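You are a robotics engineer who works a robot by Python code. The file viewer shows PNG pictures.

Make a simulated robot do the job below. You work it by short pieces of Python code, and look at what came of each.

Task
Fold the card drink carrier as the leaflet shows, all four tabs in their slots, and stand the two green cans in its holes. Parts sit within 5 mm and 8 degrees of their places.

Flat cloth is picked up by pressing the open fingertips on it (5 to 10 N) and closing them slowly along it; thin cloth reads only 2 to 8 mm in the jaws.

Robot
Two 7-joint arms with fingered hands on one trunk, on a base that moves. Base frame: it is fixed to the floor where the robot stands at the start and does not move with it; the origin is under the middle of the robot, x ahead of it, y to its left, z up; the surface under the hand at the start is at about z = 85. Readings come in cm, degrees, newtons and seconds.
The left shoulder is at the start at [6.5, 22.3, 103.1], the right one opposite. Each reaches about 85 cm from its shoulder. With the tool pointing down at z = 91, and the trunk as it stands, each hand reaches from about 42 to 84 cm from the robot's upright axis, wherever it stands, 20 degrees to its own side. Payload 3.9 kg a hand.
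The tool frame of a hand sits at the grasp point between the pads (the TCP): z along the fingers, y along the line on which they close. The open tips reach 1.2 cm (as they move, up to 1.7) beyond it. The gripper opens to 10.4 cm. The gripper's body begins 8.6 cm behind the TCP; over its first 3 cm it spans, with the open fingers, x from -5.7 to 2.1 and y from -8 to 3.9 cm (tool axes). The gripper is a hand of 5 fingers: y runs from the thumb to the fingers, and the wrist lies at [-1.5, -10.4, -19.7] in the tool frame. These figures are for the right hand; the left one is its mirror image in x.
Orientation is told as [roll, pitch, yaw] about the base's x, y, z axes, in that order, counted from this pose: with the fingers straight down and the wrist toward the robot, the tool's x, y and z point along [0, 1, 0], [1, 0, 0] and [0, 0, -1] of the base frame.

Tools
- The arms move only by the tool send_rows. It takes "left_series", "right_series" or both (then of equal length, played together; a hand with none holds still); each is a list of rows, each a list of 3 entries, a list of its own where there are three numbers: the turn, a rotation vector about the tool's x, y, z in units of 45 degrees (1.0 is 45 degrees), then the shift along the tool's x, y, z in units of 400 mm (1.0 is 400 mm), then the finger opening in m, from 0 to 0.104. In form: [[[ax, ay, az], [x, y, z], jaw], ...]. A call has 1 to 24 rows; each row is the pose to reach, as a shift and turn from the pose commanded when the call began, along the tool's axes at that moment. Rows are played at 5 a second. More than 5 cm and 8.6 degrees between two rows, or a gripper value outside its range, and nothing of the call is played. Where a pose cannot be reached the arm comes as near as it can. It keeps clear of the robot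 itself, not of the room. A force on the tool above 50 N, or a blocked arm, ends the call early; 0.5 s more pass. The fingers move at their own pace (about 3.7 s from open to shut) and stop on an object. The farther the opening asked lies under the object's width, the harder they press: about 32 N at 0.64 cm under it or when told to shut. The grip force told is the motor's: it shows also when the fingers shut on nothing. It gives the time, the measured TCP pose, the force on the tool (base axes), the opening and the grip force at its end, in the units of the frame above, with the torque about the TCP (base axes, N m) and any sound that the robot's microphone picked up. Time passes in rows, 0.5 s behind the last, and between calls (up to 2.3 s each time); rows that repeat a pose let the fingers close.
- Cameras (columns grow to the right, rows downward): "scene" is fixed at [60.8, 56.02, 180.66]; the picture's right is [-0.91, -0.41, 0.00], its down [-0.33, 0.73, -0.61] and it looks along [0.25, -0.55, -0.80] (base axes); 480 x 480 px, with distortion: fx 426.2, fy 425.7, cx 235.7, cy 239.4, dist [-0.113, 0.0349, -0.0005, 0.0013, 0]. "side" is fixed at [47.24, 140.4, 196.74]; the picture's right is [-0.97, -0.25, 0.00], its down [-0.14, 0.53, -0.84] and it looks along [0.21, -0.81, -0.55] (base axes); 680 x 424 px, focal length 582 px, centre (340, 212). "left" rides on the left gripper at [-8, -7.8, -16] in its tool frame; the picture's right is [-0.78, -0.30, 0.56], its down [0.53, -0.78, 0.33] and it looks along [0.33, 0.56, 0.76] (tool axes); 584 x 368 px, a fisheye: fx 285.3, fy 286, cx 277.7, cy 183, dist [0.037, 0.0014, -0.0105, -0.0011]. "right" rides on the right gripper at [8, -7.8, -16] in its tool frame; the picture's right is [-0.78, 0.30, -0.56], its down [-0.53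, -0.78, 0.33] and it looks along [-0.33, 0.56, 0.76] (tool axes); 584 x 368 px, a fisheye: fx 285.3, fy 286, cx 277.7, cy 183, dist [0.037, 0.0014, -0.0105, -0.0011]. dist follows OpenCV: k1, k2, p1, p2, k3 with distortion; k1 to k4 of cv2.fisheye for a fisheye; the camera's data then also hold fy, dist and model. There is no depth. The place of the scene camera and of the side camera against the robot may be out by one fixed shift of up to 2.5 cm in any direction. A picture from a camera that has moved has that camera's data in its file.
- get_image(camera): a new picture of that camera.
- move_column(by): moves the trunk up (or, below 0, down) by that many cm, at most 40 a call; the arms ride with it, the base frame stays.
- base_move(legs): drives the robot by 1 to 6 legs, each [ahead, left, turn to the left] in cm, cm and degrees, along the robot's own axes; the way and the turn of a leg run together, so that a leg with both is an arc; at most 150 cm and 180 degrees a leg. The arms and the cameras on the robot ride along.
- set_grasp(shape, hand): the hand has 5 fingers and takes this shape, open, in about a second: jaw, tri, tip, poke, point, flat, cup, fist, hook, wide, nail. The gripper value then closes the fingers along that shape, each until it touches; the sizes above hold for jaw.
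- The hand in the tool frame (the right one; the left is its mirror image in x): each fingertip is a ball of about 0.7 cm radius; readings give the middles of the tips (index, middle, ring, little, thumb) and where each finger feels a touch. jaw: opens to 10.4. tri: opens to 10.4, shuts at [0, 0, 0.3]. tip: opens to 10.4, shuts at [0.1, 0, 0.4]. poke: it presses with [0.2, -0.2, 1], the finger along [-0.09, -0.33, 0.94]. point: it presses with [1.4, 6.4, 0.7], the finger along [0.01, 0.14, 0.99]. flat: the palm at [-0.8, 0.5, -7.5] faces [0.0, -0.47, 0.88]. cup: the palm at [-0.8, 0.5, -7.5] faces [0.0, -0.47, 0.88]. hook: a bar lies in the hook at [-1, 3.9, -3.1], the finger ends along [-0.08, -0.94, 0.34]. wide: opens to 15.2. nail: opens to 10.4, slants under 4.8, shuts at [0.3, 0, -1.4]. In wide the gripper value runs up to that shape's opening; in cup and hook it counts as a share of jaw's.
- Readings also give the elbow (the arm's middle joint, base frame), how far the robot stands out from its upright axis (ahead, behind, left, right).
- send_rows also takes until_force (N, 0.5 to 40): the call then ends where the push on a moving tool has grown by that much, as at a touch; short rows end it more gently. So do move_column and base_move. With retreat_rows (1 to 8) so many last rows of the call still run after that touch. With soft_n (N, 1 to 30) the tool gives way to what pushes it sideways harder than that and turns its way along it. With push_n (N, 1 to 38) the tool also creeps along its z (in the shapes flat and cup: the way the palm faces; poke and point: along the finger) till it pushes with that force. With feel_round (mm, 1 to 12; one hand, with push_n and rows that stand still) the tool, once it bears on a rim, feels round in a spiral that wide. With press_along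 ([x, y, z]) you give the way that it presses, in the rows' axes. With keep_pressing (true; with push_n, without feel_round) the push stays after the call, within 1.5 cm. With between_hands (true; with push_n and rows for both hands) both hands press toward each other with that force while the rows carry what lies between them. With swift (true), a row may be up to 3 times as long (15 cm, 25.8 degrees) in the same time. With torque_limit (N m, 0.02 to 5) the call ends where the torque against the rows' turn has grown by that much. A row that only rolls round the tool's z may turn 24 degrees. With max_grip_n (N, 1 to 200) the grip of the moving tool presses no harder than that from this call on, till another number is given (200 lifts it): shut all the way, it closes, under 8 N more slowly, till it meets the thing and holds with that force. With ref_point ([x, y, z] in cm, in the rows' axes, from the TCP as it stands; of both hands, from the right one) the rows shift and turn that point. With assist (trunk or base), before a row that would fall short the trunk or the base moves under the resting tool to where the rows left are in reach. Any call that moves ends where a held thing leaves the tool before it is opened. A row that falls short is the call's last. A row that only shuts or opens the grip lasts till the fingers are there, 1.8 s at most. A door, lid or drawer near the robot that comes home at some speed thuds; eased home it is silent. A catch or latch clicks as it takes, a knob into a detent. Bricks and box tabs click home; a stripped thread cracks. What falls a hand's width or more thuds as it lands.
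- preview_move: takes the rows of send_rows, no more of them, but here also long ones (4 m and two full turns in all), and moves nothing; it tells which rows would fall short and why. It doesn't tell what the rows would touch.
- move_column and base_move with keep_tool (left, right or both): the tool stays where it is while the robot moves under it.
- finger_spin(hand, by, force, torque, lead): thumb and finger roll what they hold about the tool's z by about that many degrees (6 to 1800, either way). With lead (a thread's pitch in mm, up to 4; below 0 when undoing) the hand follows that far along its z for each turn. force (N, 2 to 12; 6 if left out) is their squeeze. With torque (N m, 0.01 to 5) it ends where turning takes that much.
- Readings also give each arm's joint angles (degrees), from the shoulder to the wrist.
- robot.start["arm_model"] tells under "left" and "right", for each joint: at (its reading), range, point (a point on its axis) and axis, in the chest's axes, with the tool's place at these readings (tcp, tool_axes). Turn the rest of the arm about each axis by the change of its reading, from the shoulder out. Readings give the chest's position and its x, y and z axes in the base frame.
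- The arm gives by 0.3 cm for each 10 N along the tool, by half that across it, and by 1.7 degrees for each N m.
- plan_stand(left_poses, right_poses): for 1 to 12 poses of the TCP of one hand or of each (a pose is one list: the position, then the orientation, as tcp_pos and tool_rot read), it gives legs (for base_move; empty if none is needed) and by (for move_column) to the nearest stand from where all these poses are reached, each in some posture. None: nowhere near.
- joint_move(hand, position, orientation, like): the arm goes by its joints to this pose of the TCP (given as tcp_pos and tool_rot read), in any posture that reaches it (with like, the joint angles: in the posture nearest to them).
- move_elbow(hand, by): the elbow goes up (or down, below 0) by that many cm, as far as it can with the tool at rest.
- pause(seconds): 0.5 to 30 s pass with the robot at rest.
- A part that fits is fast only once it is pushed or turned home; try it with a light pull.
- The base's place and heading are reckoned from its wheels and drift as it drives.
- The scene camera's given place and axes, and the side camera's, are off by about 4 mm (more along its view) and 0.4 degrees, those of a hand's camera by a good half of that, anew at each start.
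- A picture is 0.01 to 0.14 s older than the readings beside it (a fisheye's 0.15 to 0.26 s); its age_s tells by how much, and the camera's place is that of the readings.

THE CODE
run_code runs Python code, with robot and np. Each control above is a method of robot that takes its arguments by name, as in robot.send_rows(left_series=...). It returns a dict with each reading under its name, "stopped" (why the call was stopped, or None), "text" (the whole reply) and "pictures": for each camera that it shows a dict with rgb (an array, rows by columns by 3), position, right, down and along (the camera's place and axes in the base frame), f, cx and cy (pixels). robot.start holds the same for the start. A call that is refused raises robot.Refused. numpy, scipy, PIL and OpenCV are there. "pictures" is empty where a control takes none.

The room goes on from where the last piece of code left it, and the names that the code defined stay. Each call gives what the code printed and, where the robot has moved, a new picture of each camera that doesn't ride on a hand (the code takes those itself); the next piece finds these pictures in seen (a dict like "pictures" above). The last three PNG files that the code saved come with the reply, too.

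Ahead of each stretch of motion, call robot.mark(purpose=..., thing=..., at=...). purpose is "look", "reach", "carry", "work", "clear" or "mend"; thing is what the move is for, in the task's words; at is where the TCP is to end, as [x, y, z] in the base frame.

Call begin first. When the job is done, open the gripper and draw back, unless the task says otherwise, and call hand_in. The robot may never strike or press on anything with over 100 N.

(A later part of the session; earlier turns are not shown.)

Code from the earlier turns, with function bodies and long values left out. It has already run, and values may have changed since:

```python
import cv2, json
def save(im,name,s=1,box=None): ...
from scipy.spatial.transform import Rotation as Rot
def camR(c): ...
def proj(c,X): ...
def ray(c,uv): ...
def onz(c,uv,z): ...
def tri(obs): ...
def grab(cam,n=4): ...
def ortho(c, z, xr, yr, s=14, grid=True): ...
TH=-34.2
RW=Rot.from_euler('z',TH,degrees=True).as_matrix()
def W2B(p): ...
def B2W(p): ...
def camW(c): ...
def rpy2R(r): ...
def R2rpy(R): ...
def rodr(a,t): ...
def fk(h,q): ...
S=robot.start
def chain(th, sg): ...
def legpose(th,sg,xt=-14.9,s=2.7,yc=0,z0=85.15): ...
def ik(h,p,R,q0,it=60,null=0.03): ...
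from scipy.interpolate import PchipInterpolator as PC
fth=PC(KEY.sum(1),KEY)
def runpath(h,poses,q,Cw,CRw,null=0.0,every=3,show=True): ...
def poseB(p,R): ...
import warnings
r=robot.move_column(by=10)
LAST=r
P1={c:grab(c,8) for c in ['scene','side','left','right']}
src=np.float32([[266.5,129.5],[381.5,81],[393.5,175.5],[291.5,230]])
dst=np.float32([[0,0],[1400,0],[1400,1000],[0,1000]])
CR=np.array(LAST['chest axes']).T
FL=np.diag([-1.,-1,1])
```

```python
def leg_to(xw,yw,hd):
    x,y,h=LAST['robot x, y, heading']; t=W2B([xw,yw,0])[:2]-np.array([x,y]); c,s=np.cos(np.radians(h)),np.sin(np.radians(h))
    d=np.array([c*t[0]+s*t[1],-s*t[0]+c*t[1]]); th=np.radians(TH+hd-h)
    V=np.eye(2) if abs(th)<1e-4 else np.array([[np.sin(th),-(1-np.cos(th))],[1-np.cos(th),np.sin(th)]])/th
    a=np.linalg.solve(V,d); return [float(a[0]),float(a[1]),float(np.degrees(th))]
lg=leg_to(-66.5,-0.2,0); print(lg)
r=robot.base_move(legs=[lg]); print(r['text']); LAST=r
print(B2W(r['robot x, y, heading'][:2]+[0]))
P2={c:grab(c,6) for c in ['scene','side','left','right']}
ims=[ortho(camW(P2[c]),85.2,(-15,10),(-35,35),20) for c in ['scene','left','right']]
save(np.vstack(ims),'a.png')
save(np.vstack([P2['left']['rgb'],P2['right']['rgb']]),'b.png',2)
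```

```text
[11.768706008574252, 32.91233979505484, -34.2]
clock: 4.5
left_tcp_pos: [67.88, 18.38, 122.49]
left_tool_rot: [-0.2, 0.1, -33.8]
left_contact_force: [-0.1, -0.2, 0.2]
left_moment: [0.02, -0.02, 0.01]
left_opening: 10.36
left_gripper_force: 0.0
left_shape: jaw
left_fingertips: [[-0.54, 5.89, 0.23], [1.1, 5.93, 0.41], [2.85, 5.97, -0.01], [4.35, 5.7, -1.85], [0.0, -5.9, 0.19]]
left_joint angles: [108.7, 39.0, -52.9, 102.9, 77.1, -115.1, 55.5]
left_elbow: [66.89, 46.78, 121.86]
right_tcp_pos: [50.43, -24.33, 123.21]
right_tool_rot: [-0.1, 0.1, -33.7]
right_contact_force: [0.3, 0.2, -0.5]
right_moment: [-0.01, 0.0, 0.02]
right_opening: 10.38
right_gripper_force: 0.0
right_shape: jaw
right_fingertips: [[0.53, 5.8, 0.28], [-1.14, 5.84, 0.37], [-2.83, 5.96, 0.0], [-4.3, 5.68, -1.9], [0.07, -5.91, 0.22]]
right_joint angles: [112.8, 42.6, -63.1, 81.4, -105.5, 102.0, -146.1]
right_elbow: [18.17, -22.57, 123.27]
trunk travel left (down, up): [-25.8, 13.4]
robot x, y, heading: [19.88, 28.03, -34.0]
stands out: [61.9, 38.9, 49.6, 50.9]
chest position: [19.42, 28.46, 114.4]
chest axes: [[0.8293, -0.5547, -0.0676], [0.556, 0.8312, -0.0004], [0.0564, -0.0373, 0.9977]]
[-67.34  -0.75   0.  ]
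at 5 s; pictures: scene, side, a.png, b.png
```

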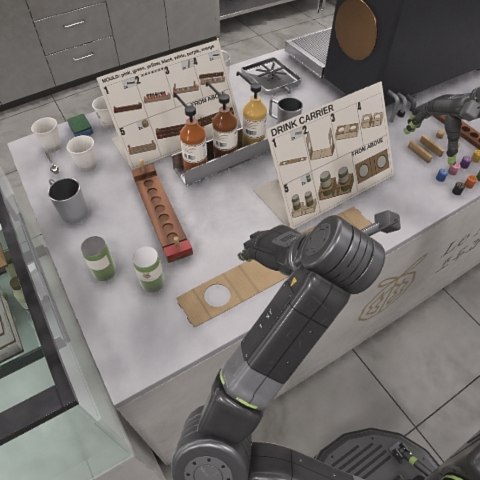

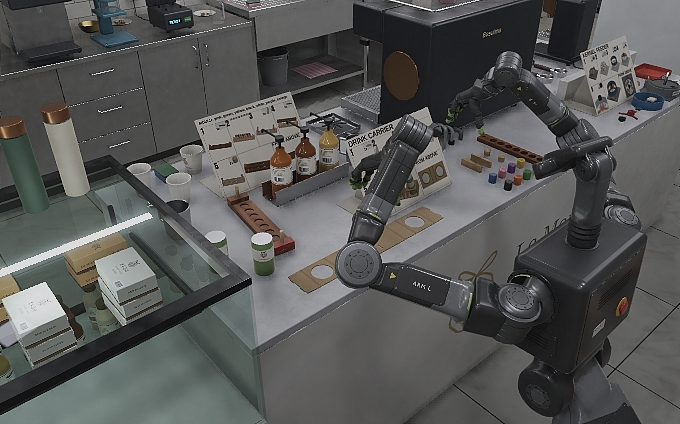

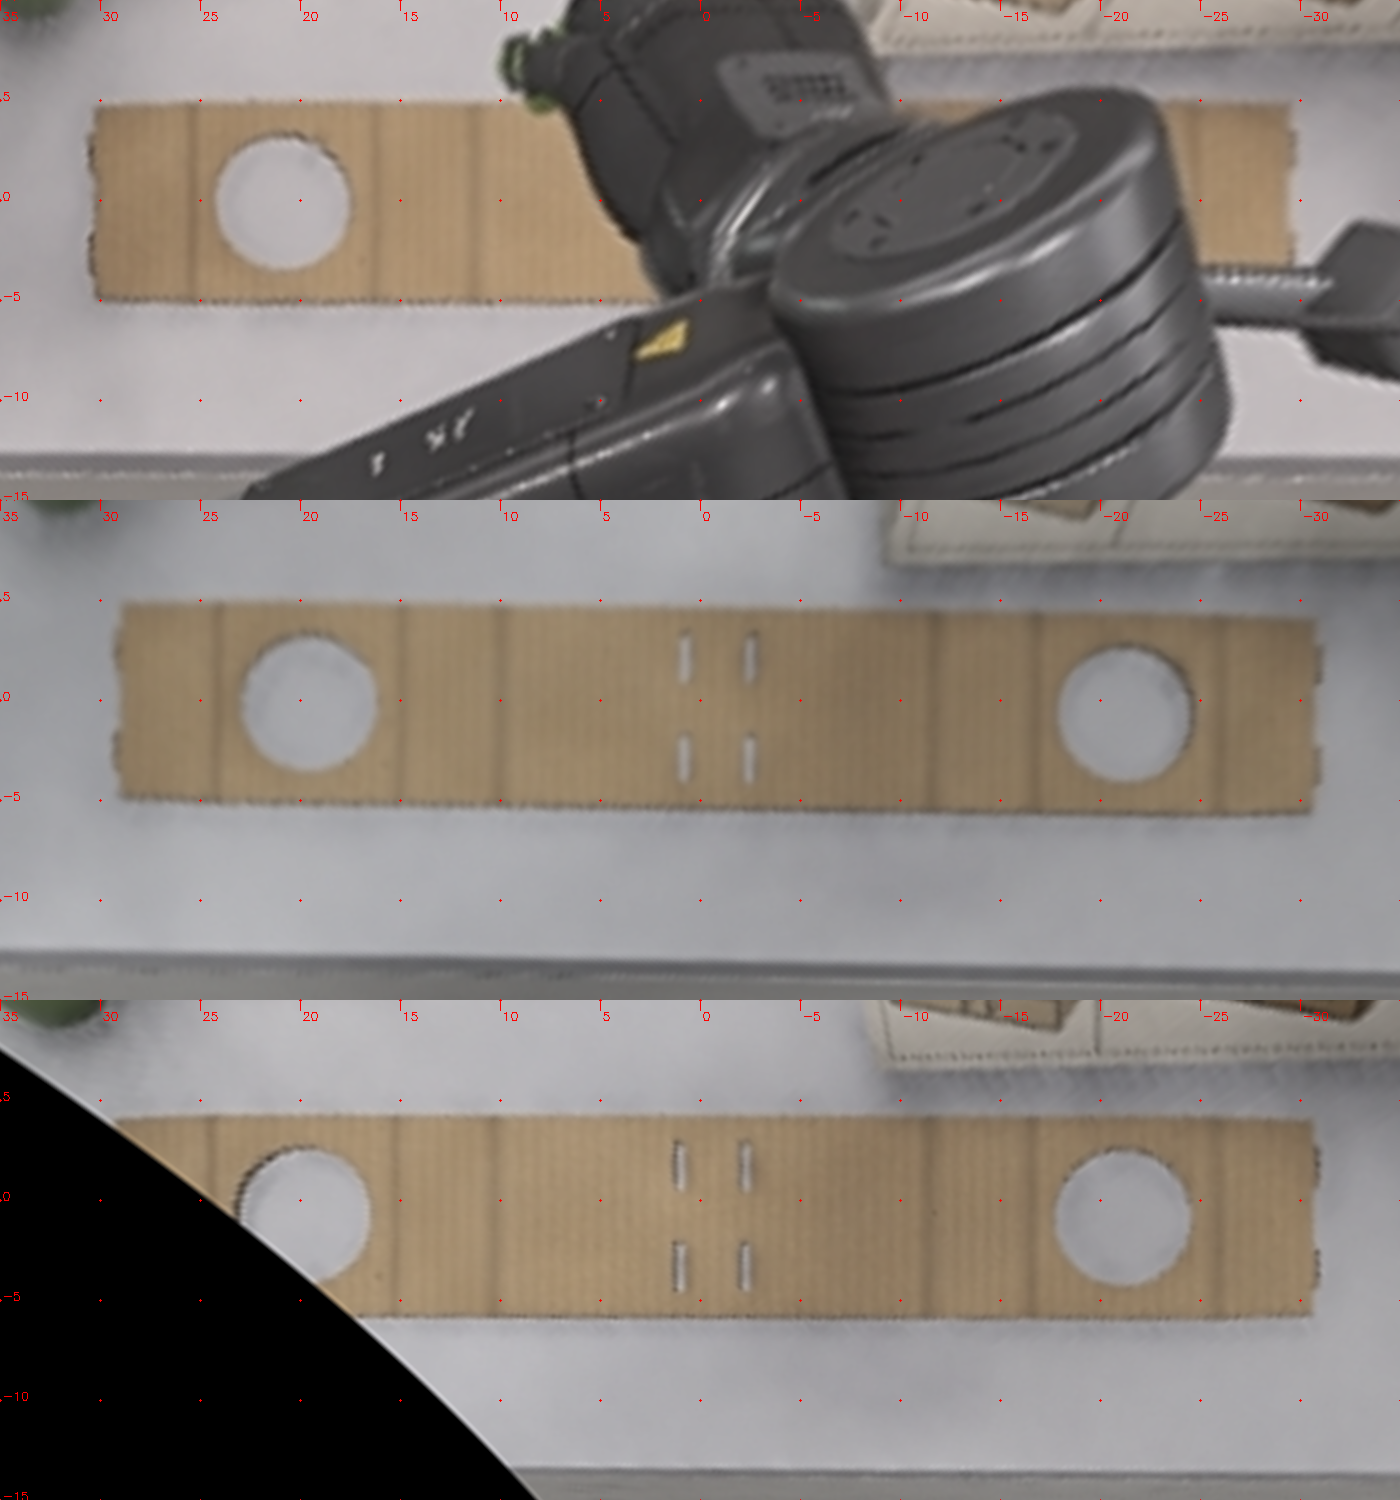

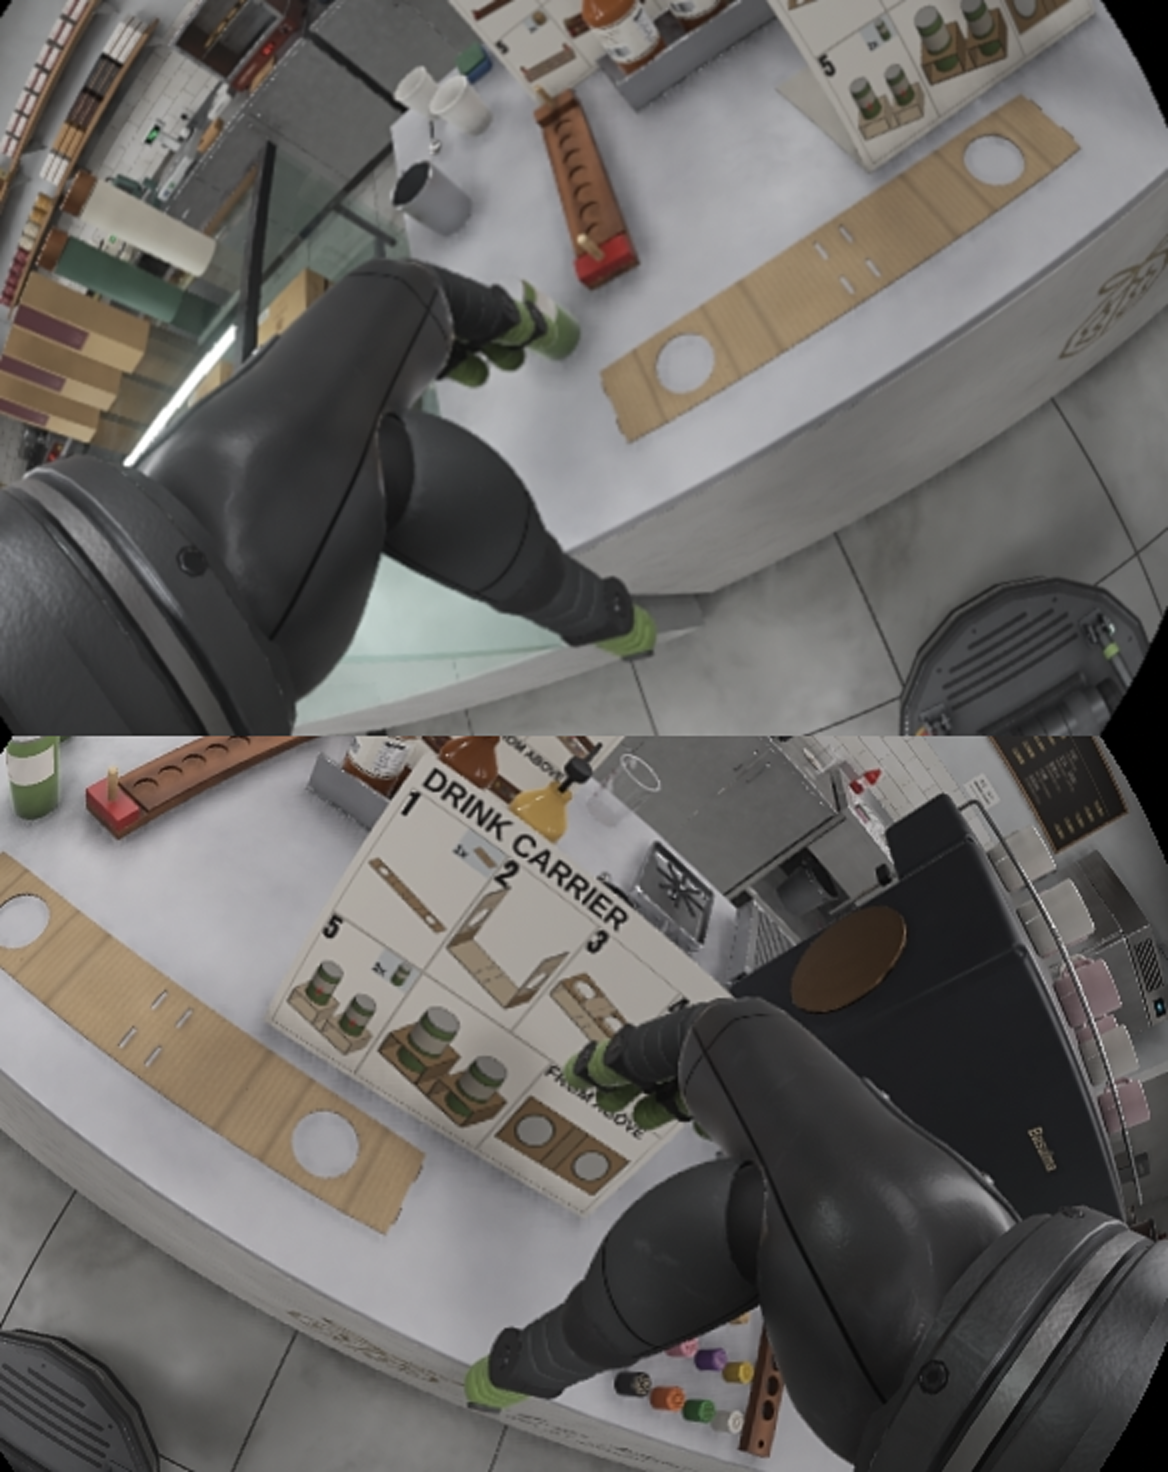

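```python
CMD={}; JAW={'left':0.104,'right':0.104}
def meas(h,r=None):
    r=r or LAST
    return B2W(r[h+'_tcp_pos']), RW.T@rpy2R(r[h+'_tool_rot'])
def sync(h): CMD[h]=meas(h)
for h in ['left','right']: sync(h)
def rows_of(h,poses):
    p0,Ra=CMD[h]; rows=[]
    for p,R,j in poses:
        rows.append([[float(v) for v in Rot.from_matrix(Ra.T@R).as_rotvec(degrees=True)/45],[float(v) for v in Ra.T@(np.asarray(p)-p0)/40],float(j)])
    return rows
def seg(a,b,n=None,step=3.5,astep=7,ease=False):
    (p0,Ra,j0),(p1,Rb,j1)=a,b; p0=np.asarray(p0,float);p1=np.asarray(p1,float)
    rv=Rot.from_matrix(Ra.T@Rb).as_rotvec()
    if n is None: n=int(max(1,np.ceil(np.linalg.norm(p1-p0)/step),np.ceil(np.degrees(np.linalg.norm(rv))/astep)))
    ts=np.arange(1,n+1)/n
    if ease: ts=0.5*ts+0.5*(3*ts**2-2*ts**3)
    return [(p0+(p1-p0)*t,Ra@Rot.from_rotvec(rv*t).as_matrix(),j0+(j1-j0)*t) for t in ts]
def cur(h): return (CMD[h][0],CMD[h][1],JAW[h])
def tipsW(h):
    p,R=meas(h); return np.array(LAST[h+'_fingertips'])@R.T+p
KNOWN=set(S.keys())
def rep(r,hands=('left','right')):
    print('t',r.get('clock'),'stopped:',r['stopped'])
    for h in hands:
        p,R=meas(h,r)
        print(h,'pW',p,'rpyW',R2rpy(R).round(1),'dcmd',p-CMD[h][0],'drot',Rot.from_matrix(R@CMD[h][1].T).as_rotvec(degrees=True).round(1),'F',np.array(r[h+'_contact_force'])@RW,'M',np.array(r[h+'_moment'])@RW,'open',r[h+'_opening'],'grip',r[h+'_gripper_force'],'q',r[h+'_joint angles'])
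    for line in r['text'].split('\n'):
        if line.split(':')[0] not in KNOWN: print('  >',line)
def play(left=None,right=None,quiet=False,**kw):
    global LAST
    a={}
    if left: a['left_series']=rows_of('left',left)
    if right: a['right_series']=rows_of('right',right)
    r=robot.send_rows(**a,**kw); LAST=r
    for h,ps in (('left',left),('right',right)):
        if ps:
            JAW[h]=ps[-1][2]
            if r['stopped'] or 'push_n' in kw or 'soft_n' in kw: sync(h)
            else: CMD[h]=(np.array(ps[-1][0],float),ps[-1][1])
    if not quiet: rep(r)
    return r
def prev(left=None,right=None):
    a={}
    if left: a['left_series']=rows_of('left',left)
    if right: a['right_series']=rows_of('right',right)
    r=robot.preview_move(**a); print('PREVIEW',r['text']); return r
def mark(purpose,thing,pw): robot.mark(purpose=purpose,thing=thing,at=[round(float(v),1) for v in W2B(pw)])
Rh=rpy2R([0,0,-55])
mark('reach','card drink carrier',[-0.3,7.5,86.3])
LAST=robot.set_grasp(shape='tri',hand='left'); print(LAST['left_fingertips'])
path=seg(cur('left'),([-0.3,7.5,90],Rh,0.035),n=15,ease=True)
pr=prev(left=path+[([-0.3,7.5,86],Rh,0.035),([-11,7.5,86],Rh,0.035)]); print(pr.keys())
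```

```text
[[-0.91, 5.82, 0.32], [0.85, 5.93, 0.35], [2.47, -0.76, -5.37], [3.62, -0.99, -5.71], [0.0, -5.9, 0.19]]
PREVIEW every row is in reach
left fingertips at the last pose, as now bent (base frame): [[70.3, -2.6, 85.9], [72.1, -2.7, 85.8], [73.6, 3.9, 91.5], [74.7, 4.1, 91.9], [71.1, 9.1, 86.0]]
dict_keys(['stopped', 'text', 'every row is in reach', 'left fingertips at the last pose, as now bent (base frame)', 'pictures'])
at 5 s; pictures: scene, side
```

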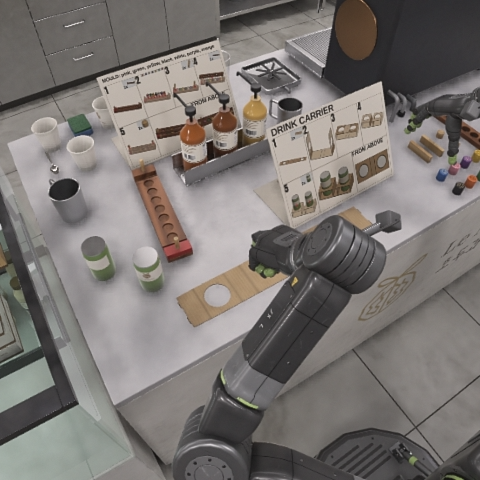

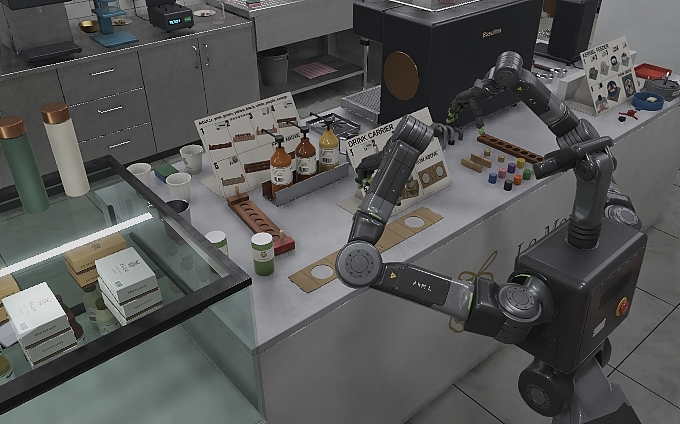

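```python
path=seg(cur('left'),([0.4,7.0,88.5],Rh,0.035),n=17,ease=True)
play(left=path); print(LAST['left_fingertips']); print(tipsW('left')); print(LAST['chest position'])
P3={c:grab(c,4) for c in ['left','right']}
ims=[ortho(camW(P3[c]),85.2,(-15,10),(-35,35),20) for c in ['left','right']]
save(np.vstack(ims),'a.png')
save(np.vstack([P3['left']['rgb'],P3['right']['rgb']]),'b.png',2)
```

```text
t 10.0 stopped: None
left pW [ 0.4   6.88 88.6 ] rpyW [ -0.    0.2 -55. ] dcmd [-0.   -0.12  0.1 ] drot [0.2 0.1 0. ] F [ 0.03  0.14 -0.4 ] M [ 0.03 -0.01  0.02] open 3.31 grip 0.1 q [80.0, 13.1, -64.7, 42.6, 84.2, -62.7, -33.9]
right pW [-12.62 -27.06 123.35] rpyW [-0.   0.1  0.4] dcmd [ 0.02 -0.18  0.14] drot [ 0.1  0.  -0.1] F [-0.22 -0.03  1.1 ] M [ 0.03  0.03 -0.03] open 10.38 grip 0.1 q [112.9, 42.7, -63.1, 81.6, -105.5, 102.1, -146.0]
  > left joints allow a turn about the tool's z of: [10.0, -110.0]
[[-0.97, 2.38, 0.41], [0.87, 2.44, 0.42], [2.51, -0.61, -5.51], [3.64, -0.73, -6.19], [-0.01, -2.49, 0.33]]
[[ 0.97  4.38 88.18]
 [ 2.51  5.39 88.17]
 [ 2.12  8.81 94.11]
 [ 2.97  9.55 94.79]
 [-1.04  8.92 88.28]]
[19.47, 28.34, 114.25]
at 10 s; pictures: scene, side, a.png, b.png
```

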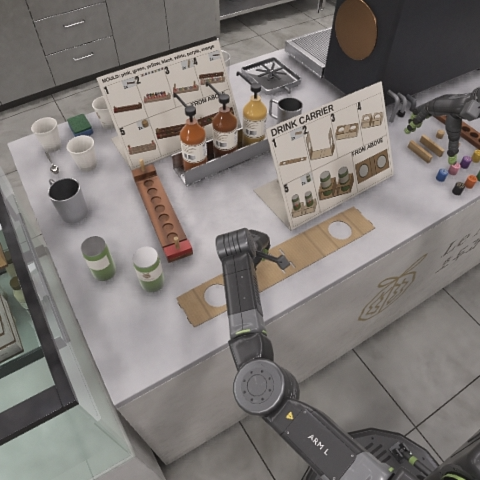

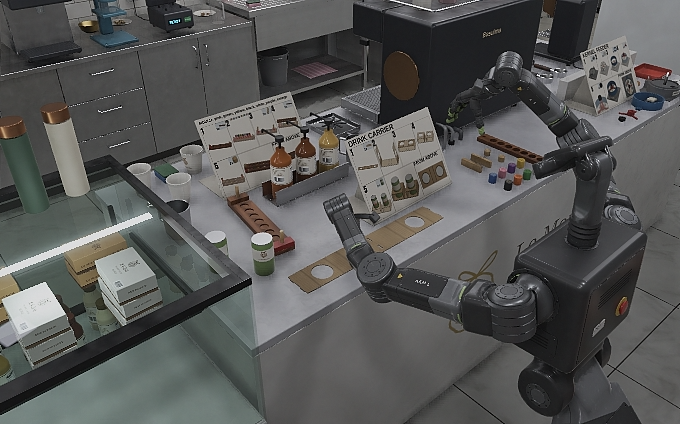

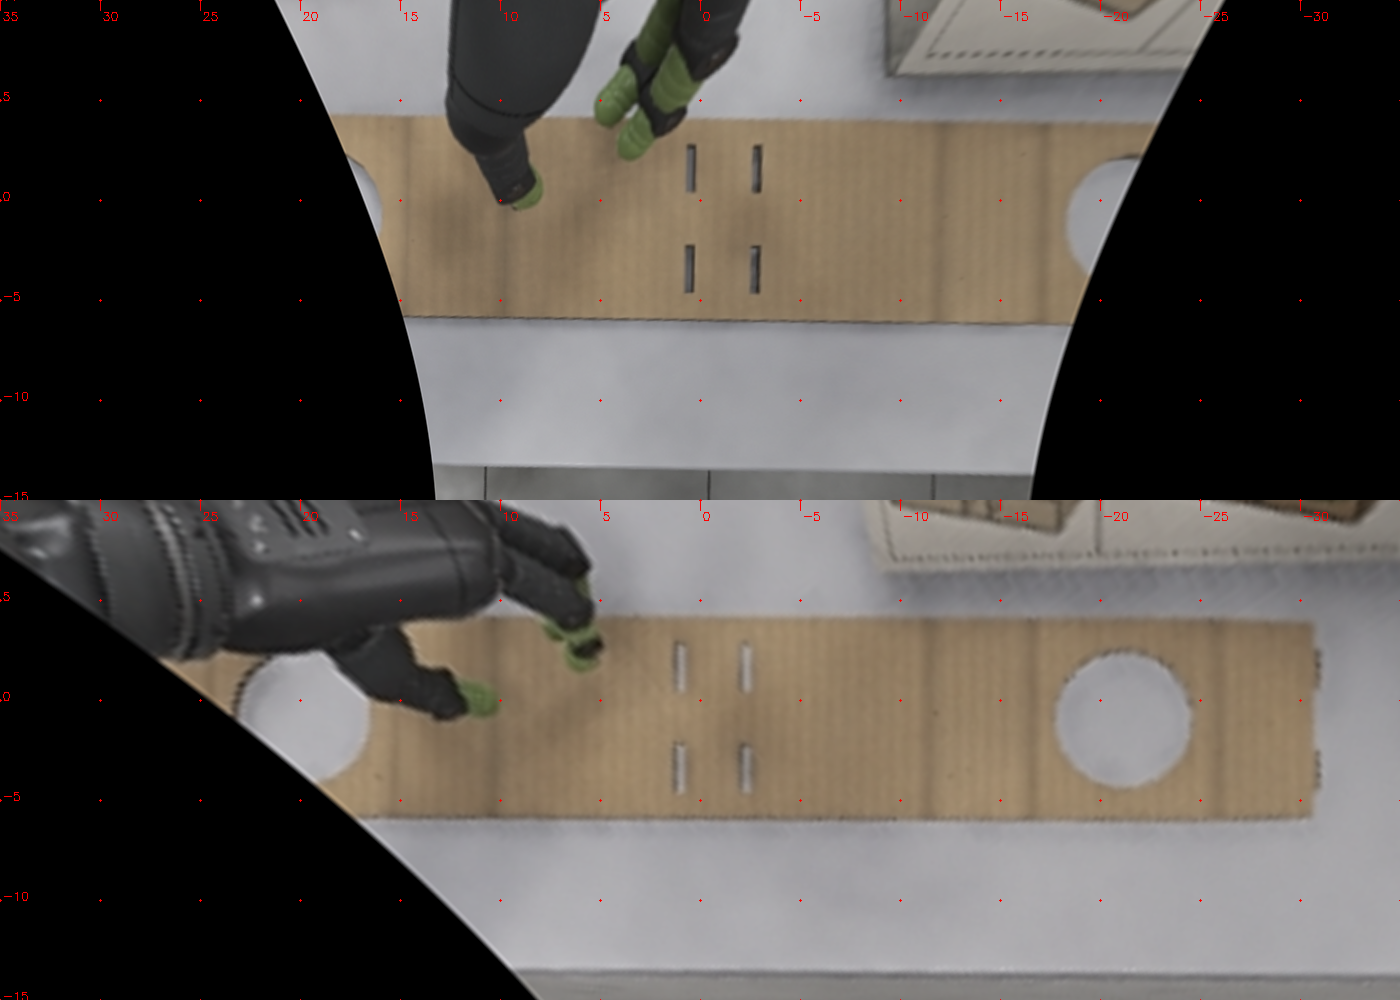

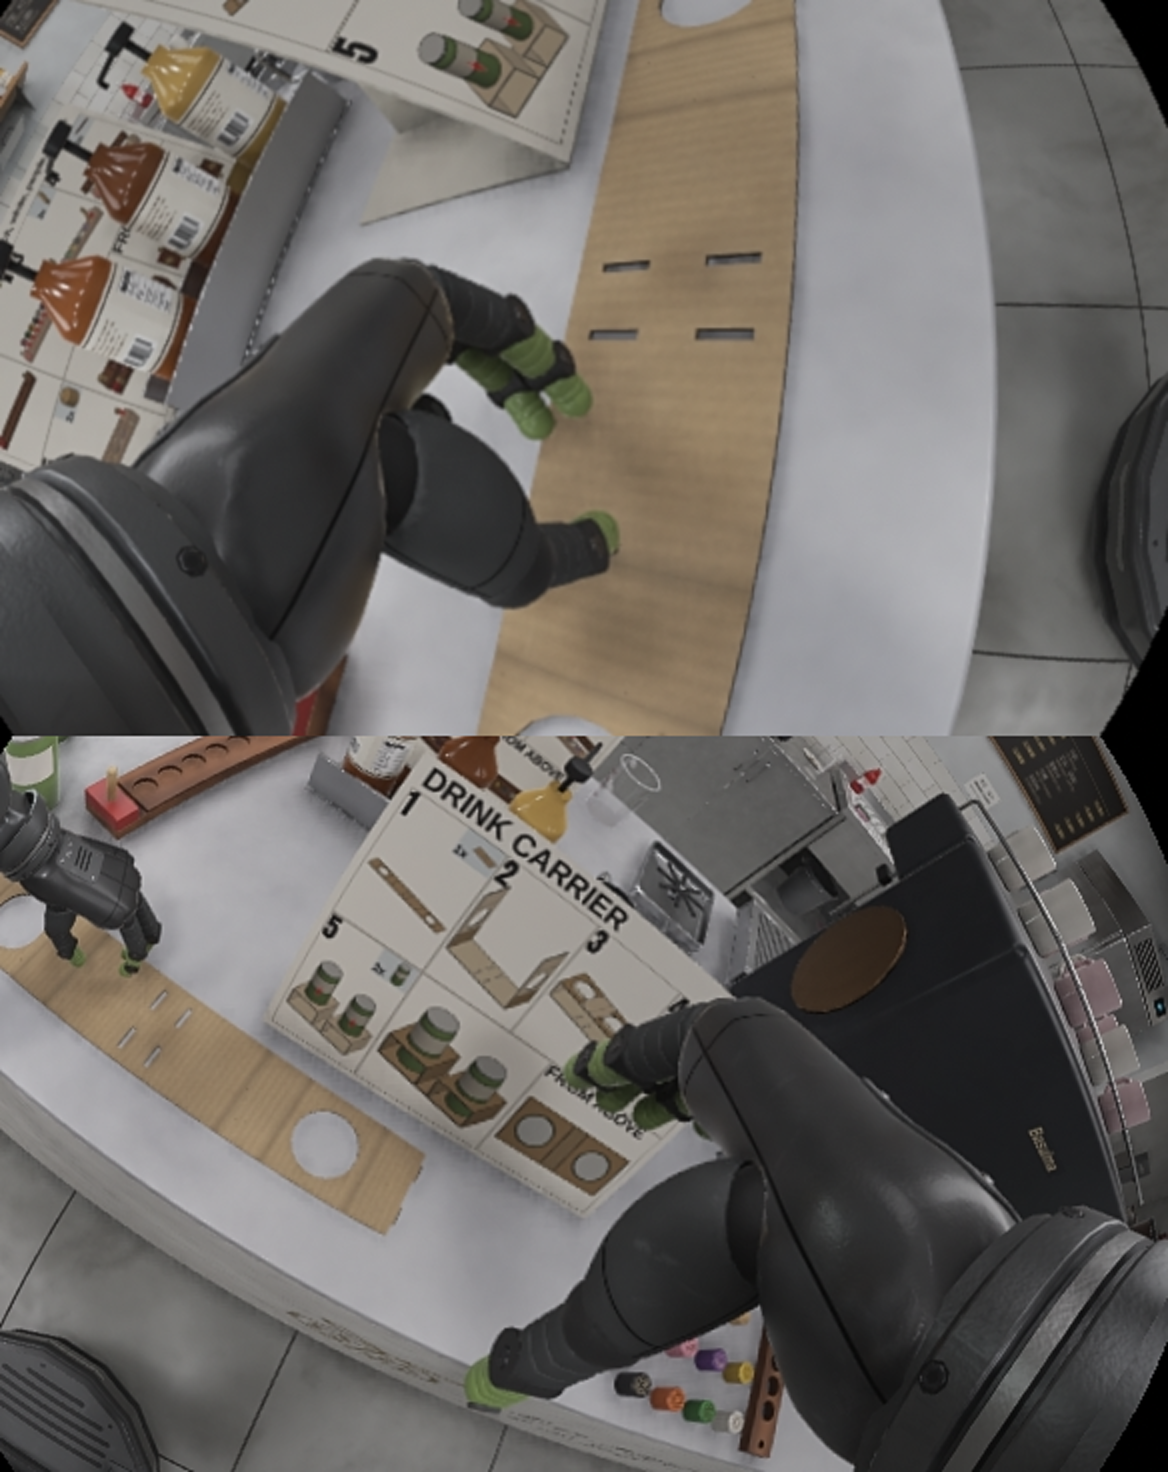

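```python
r=play(left=seg(cur('left'),([0.3,7.0,85.9],Rh,0.035),n=10),until_force=2.5); print(tipsW('left')); print(r['text'])
```

```text
t 12.6 stopped: stopped in row 10 (left hand): the force on the tool changed by as much as was asked; the commanded pose now lies on the row's line, as far along as the tool got
left pW [ 0.41  6.88 86.52] rpyW [ -0.1   0.2 -55. ] dcmd [0. 0. 0.] drot [0. 0. 0.] F [ 0.95 -0.32  1.  ] M [-0.03 -0.01 -0.03] open 3.47 grip 0.0 q [78.2, 12.1, -64.1, 40.4, 83.9, -61.1, -36.1]
right pW [-12.59 -27.05 123.32] rpyW [-0.1  0.1  0.4] dcmd [ 0.05 -0.17  0.11] drot [-0.  -0.  -0.1] F [-0.39 -0.14  0.1 ] M [ 0.01 -0.   -0.01] open 10.38 grip 0.1 q [112.8, 42.7, -63.1, 81.5, -105.5, 102.0, -146.0]
  > left_touch: [[-1.19, 2.5, 1.12], -, -, -, -]
  > left joints allow a turn about the tool's z of: [10.0, -110.0]
  > stopped in row 10 (left hand): the force on the tool changed by as much as was asked; the commanded pose now lies on the row's line, as far along as the tool got
[[ 0.98  4.38 86.1 ]
 [ 2.52  5.38 86.09]
 [ 2.14  8.81 92.03]
 [ 3.    9.56 92.71]
 [-1.14  8.97 86.2 ]]
clock: 12.6
left_tcp_pos: [80.21, -3.74, 86.52]
left_tool_rot: [-0.1, 0.2, -89.2]
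left_contact_force: [0.6, -0.8, 1.0]
left_moment: [-0.03, 0.01, -0.03]
left_opening: 3.47
left_gripper_force: 0.0
left_shape: tri
left_fingertips: [[-0.97, 2.38, 0.41], [0.87, 2.44, 0.42], [2.51, -0.61, -5.51], [3.64, -0.73, -6.19], [-0.07, -2.6, 0.33]]
left_touch: [[-1.19, 2.5, 1.12], -, -, -, -]
left_joint angles: [78.2, 12.1, -64.1, 40.4, 83.9, -61.1, -36.1]
left_elbow: [63.77, 31.72, 106.18]
right_tcp_pos: [50.38, -24.5, 123.32]
right_tool_rot: [-0.1, 0.1, -33.8]
right_contact_force: [-0.4, 0.1, 0.1]
right_moment: [0.01, -0.01, -0.01]
right_opening: 10.38
right_gripper_force: 0.1
right_shape: jaw
right_fingertips: [[0.53, 5.8, 0.28], [-1.14, 5.84, 0.37], [-2.83, 5.96, 0.0], [-4.3, 5.68, -1.9], [0.07, -5.91, 0.22]]
right_joint angles: [112.8, 42.7, -63.1, 81.5, -105.5, 102.0, -146.0]
right_elbow: [18.09, -22.69, 122.98]
left joints allow a turn about the tool's z of: [10.0, -110.0]
trunk travel left (down, up): [-25.8, 13.4]
robot x, y, heading: [19.88, 28.04, -34.0]
stands out: [74.0, 38.9, 35.0, 51.1]
chest position: [19.47, 28.34, 114.25]
chest axes: [[0.8292, -0.5547, -0.0683], [0.5561, 0.8311, 0.0009], [0.0562, -0.0387, 0.9977]]
stopped in row 10 (left hand): the force on the tool changed by as much as was asked; the commanded pose now lies on the row's line, as far along as the tool got
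at 13 s; pictures: scene, side
```

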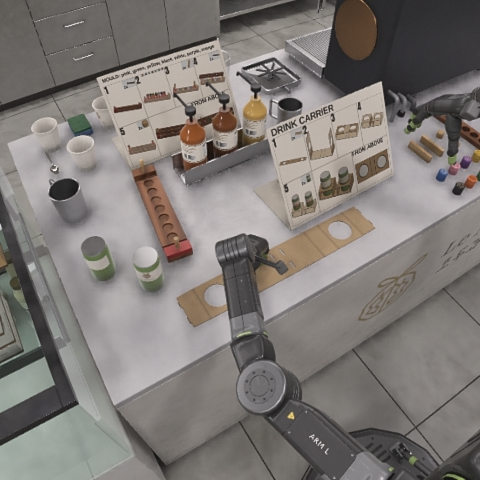

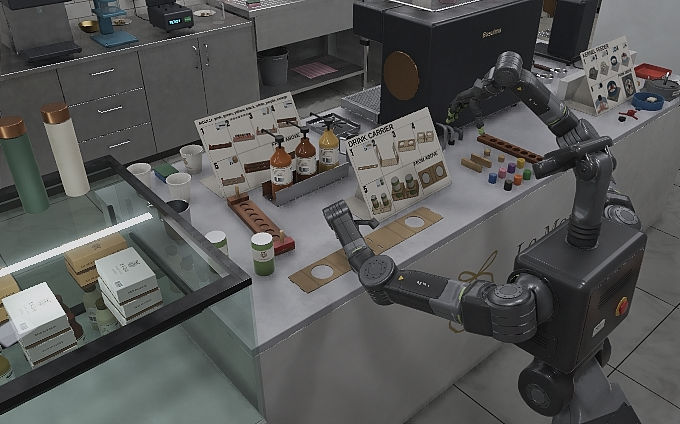

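```python
ZC=85.35
def look(cams=('left','right'),xr=(-20,6),yr=(-35,35),s=20,z=None,n=4):
    global PP
    PP={c:grab(c,n) for c in cams}
    save(np.vstack([ortho(camW(PP[c]),z or ZC,xr,yr,s) for c in cams]),'a.png')
    save(np.vstack([PP[c]['rgb'] for c in cams if c in('left','right')]),'b.png',2.2)
    return PP
mark('work','card drink carrier',[-9.9,6.9,86.4])
Rh2=Rh@Rot.from_euler('x',-1.2,degrees=True).as_matrix()
p0=CMD['left'][0].copy()
st=(p0,Rh2,0.035)
r=play(left=[st]*3+seg(st,(p0+[-3,0,0],Rh2,0.035),n=5),push_n=6); print(tipsW('left'))
P4=look()
```

```text
t 14.8 stopped: None
left pW [-2.41  6.97 86.47] rpyW [  0.4  -1.6 -55. ] dcmd [0. 0. 0.] drot [0. 0. 0.] F [2.38 0.05 6.9 ] M [ 0.14  0.12 -0.04] open 3.47 grip 0.1 q [74.4, 19.6, -64.5, 57.1, 80.8, -59.5, -27.2]
right pW [-12.64 -27.07 123.36] rpyW [-0.   0.1  0.4] dcmd [ 0.   -0.18  0.15] drot [ 0.1  0.  -0.1] F [-0.05 -0.64  0.7 ] M [-0.    0.02  0.01] open 10.38 grip 0.1 q [112.8, 42.7, -63.1, 81.5, -105.5, 102.0, -146.0]
  > left_touch: [-, -, -, -, [-0.38, -2.78, 1.16]]
  > left joints allow a turn about the tool's z of: [30.0, -130.0]
[[-1.78  4.35 86.12]
 [-0.29  5.46 86.12]
 [-0.83  9.01 91.98]
 [ 0.01  9.77 92.66]
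 [-3.84  8.97 86.13]]
at 15 s; pictures: scene, side, a.png, b.png
```

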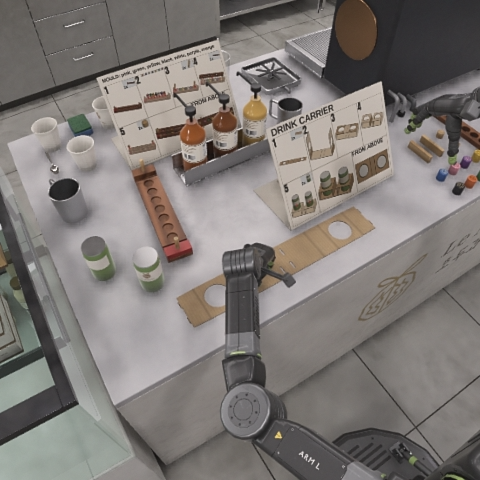

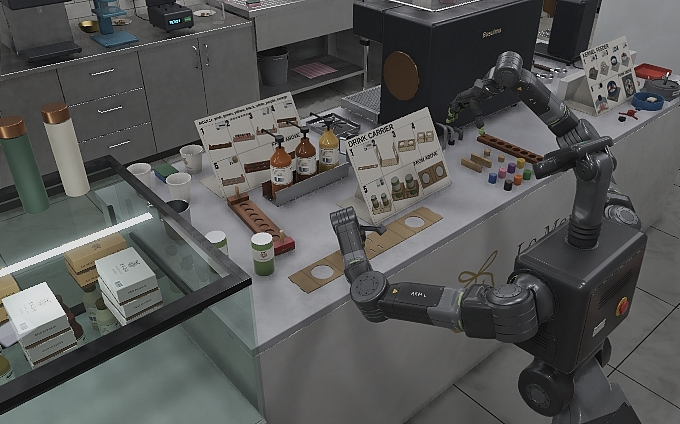

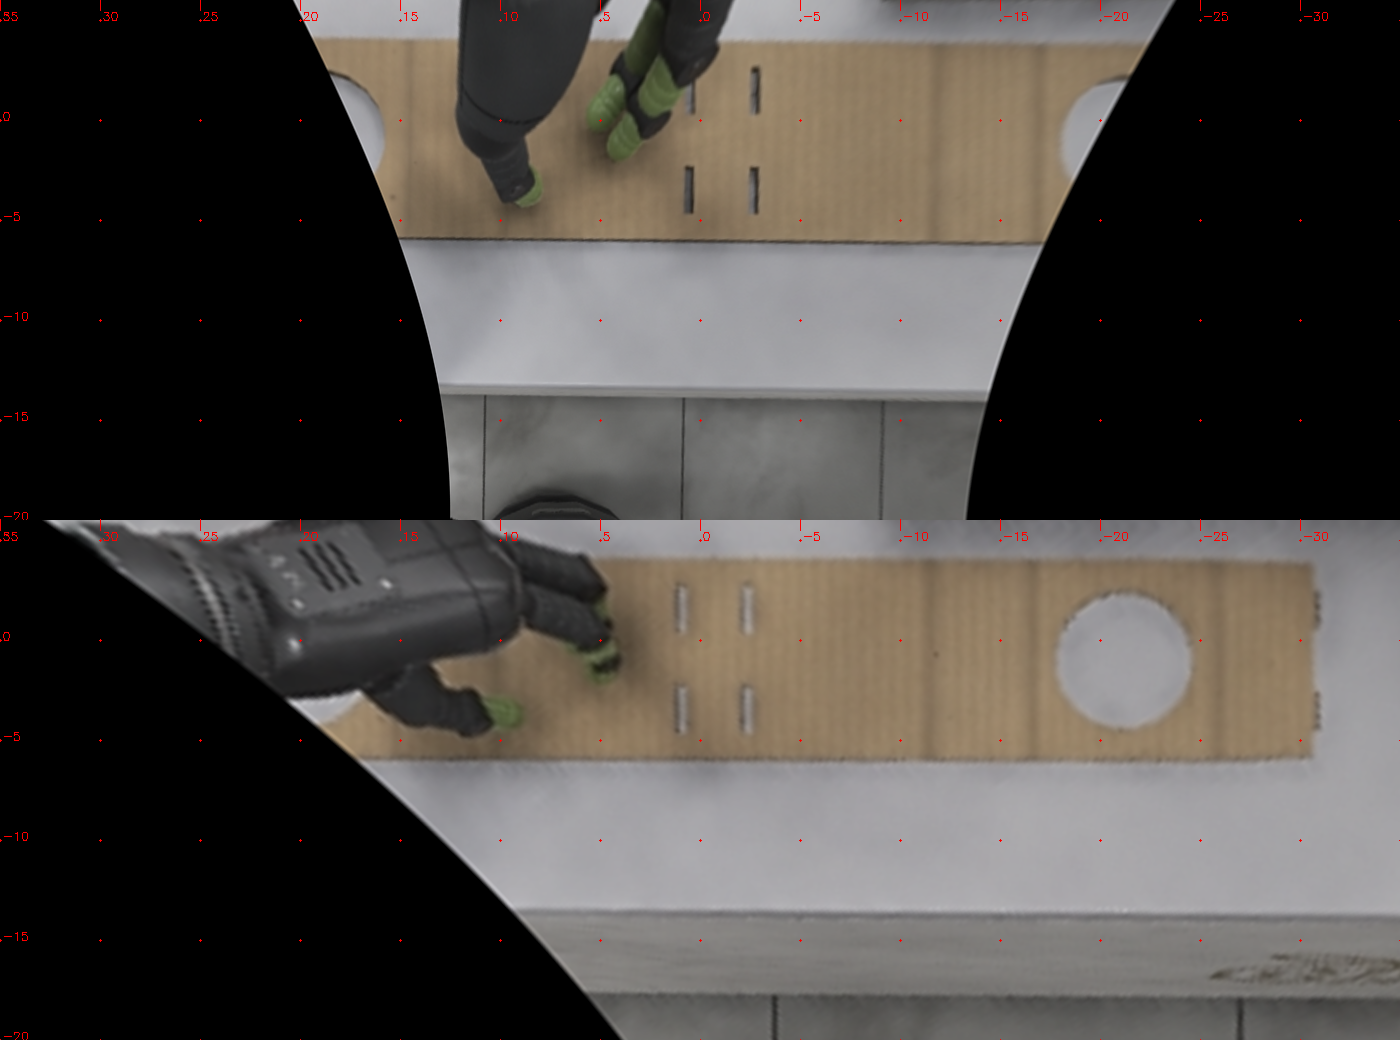

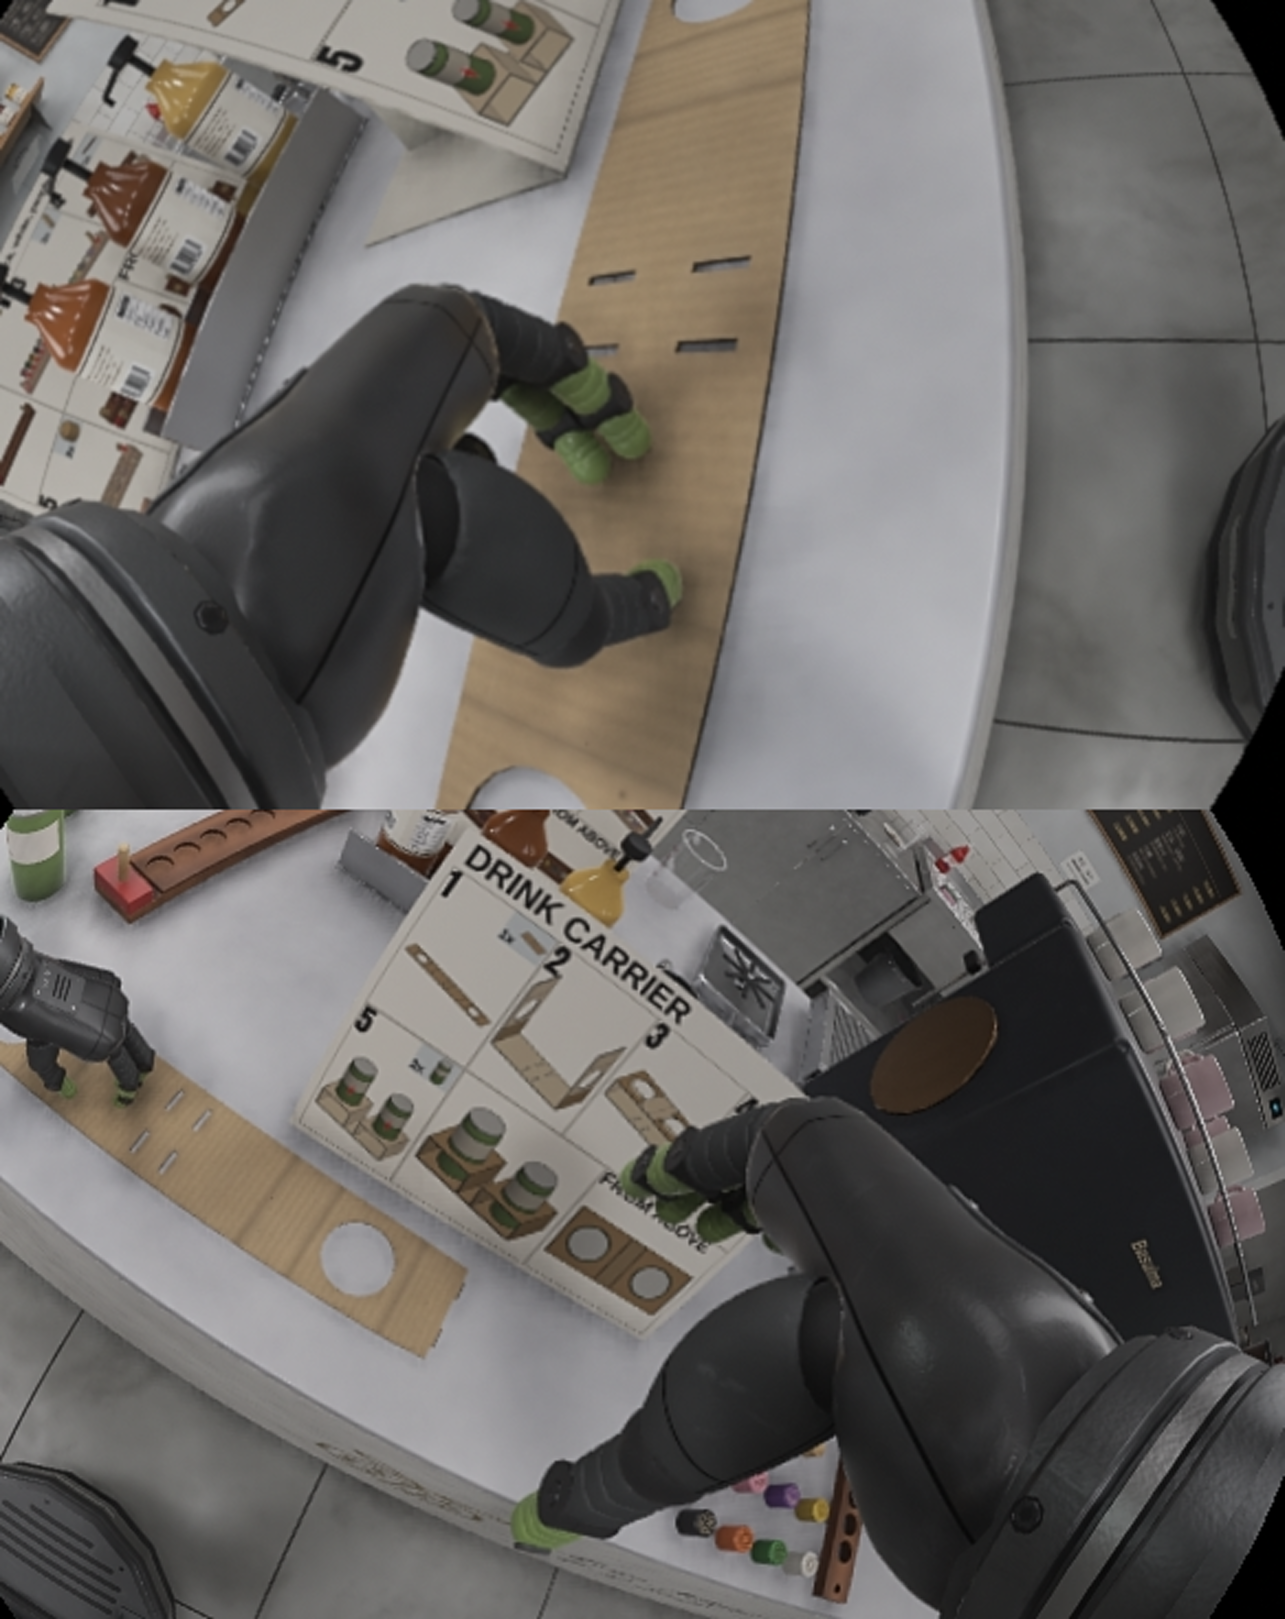

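```python
Rp=rpy2R([0,0,3])@Rot.from_euler('x',3,degrees=True).as_matrix()
def spline(wps,n,ts=None):
    from scipy.spatial.transform import Slerp
    ps=np.array([np.asarray(w[0],float) for w in wps]); js=np.array([w[2] for w in wps])
    if ts is None:
        d=[np.linalg.norm(ps[i+1]-ps[i])+0.4*np.degrees(Rot.from_matrix(wps[i][1].T@wps[i+1][1]).magnitude())+1e-3 for i in range(len(ps)-1)]
        ts=np.r_[0,np.cumsum(d)]
    ts=np.array(ts,float)/ts[-1]; t=np.arange(1,n+1)/n
    sl=Slerp(ts,Rot.from_matrix([w[1] for w in wps])); f=PC(ts,ps)
    return [(f(a),sl(a).as_matrix(),float(np.interp(a,ts,js))) for a in t]
mark('mend','card drink carrier',[-0.5,-1.25,86.4])
c=cur('left')
path=spline([c,(c[0]+[0,0,1.3],c[1],0.04),([-1.2,3,88.6],rpy2R([0,0,-26]),0.08),([-0.5,-1.25,87.6],Rp,0.104)],14,[0,2,8,14])
prev(left=path+[([-0.5,-1.25,86.3],Rp,0.104),([-12,-1.25,86.3],Rp,0.104)])
play(left=path); print(tipsW('left'))
r=play(left=seg(cur('left'),([-0.5,-1.25,85.9],Rp,0.104),n=8),until_force=2.5); print(tipsW('left'))
P5=look(xr=(-15,10))
```

```text
PREVIEW every row is in reach
left fingertips at the last pose, as now bent (base frame): [[66.9, -5.4, 85.5], [67.8, -3.9, 85.5], [66.2, -1.0, 91.6], [66.7, 0.0, 92.3], [63.2, -2.1, 85.9]]
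t 18.2 stopped: None
left pW [-1.01 -1.36 87.15] rpyW [0.3 3.4 3.1] dcmd [-0.51 -0.11 -0.45] drot [0.3 0.4 0.1] F [ 0.12 -0.53 -0.1 ] M [ 0.02 -0.03 -0.03] open 10.2 grip 0.1 q [80.1, 1.2, -74.2, 51.2, 42.8, -72.1, 53.7]
right pW [-12.63 -27.06 123.36] rpyW [-0.1  0.1  0.4] dcmd [ 0.02 -0.17  0.15] drot [-0.  -0.  -0.1] F [ 0.33 -0.14  0.5 ] M [ 0.01 -0.01 -0.04] open 10.38 grip 0.1 q [112.9, 42.6, -63.1, 81.5, -105.5, 102.1, -145.9]
  > left joints allow a turn about the tool's z of: [60.0, -30.0]
[[ 4.88 -1.98 86.48]
 [ 4.81 -0.27 86.4 ]
 [-1.42  1.1  92.7 ]
 [-1.56  2.22 93.39]
 [-6.93 -1.66 87.32]]
t 19.9 stopped: stopped in row 6 (left hand): the force on the tool changed by as much as was asked; the commanded pose now lies on the row's line, as far along as the tool got
left pW [-0.65 -1.5  86.6 ] rpyW [0.4 3.1 2.9] dcmd [0. 0. 0.] drot [0. 0. 0.] F [-0.86 -0.34  0.2 ] M [ 0.01  0.03 -0.03] open 10.3 grip 0.1 q [79.5, 0.7, -74.3, 50.3, 42.3, -71.2, 53.6]
right pW [-12.61 -27.06 123.33] rpyW [-0.   0.1  0.4] dcmd [ 0.03 -0.17  0.12] drot [ 0.1  0.  -0.1] F [-0.25  0.55 -0.5 ] M [-0.01  0.03  0.  ] open 10.38 grip 0.3 q [112.9, 42.6, -63.1, 81.5, -105.5, 102.1, -146.0]
  > left joints allow a turn about the tool's z of: [60.0, -30.0]
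  > stopped in row 6 (left hand): the force on the tool changed by as much as was asked; the commanded pose now lies on the row's line, as far along as the tool got
[[ 5.24 -2.14 85.96]
 [ 5.18 -0.35 85.9 ]
 [-1.09  0.96 92.15]
 [-1.23  2.08 92.85]
 [-6.58 -1.77 86.74]]
at 20 s; pictures: scene, side, a.png, b.png
```

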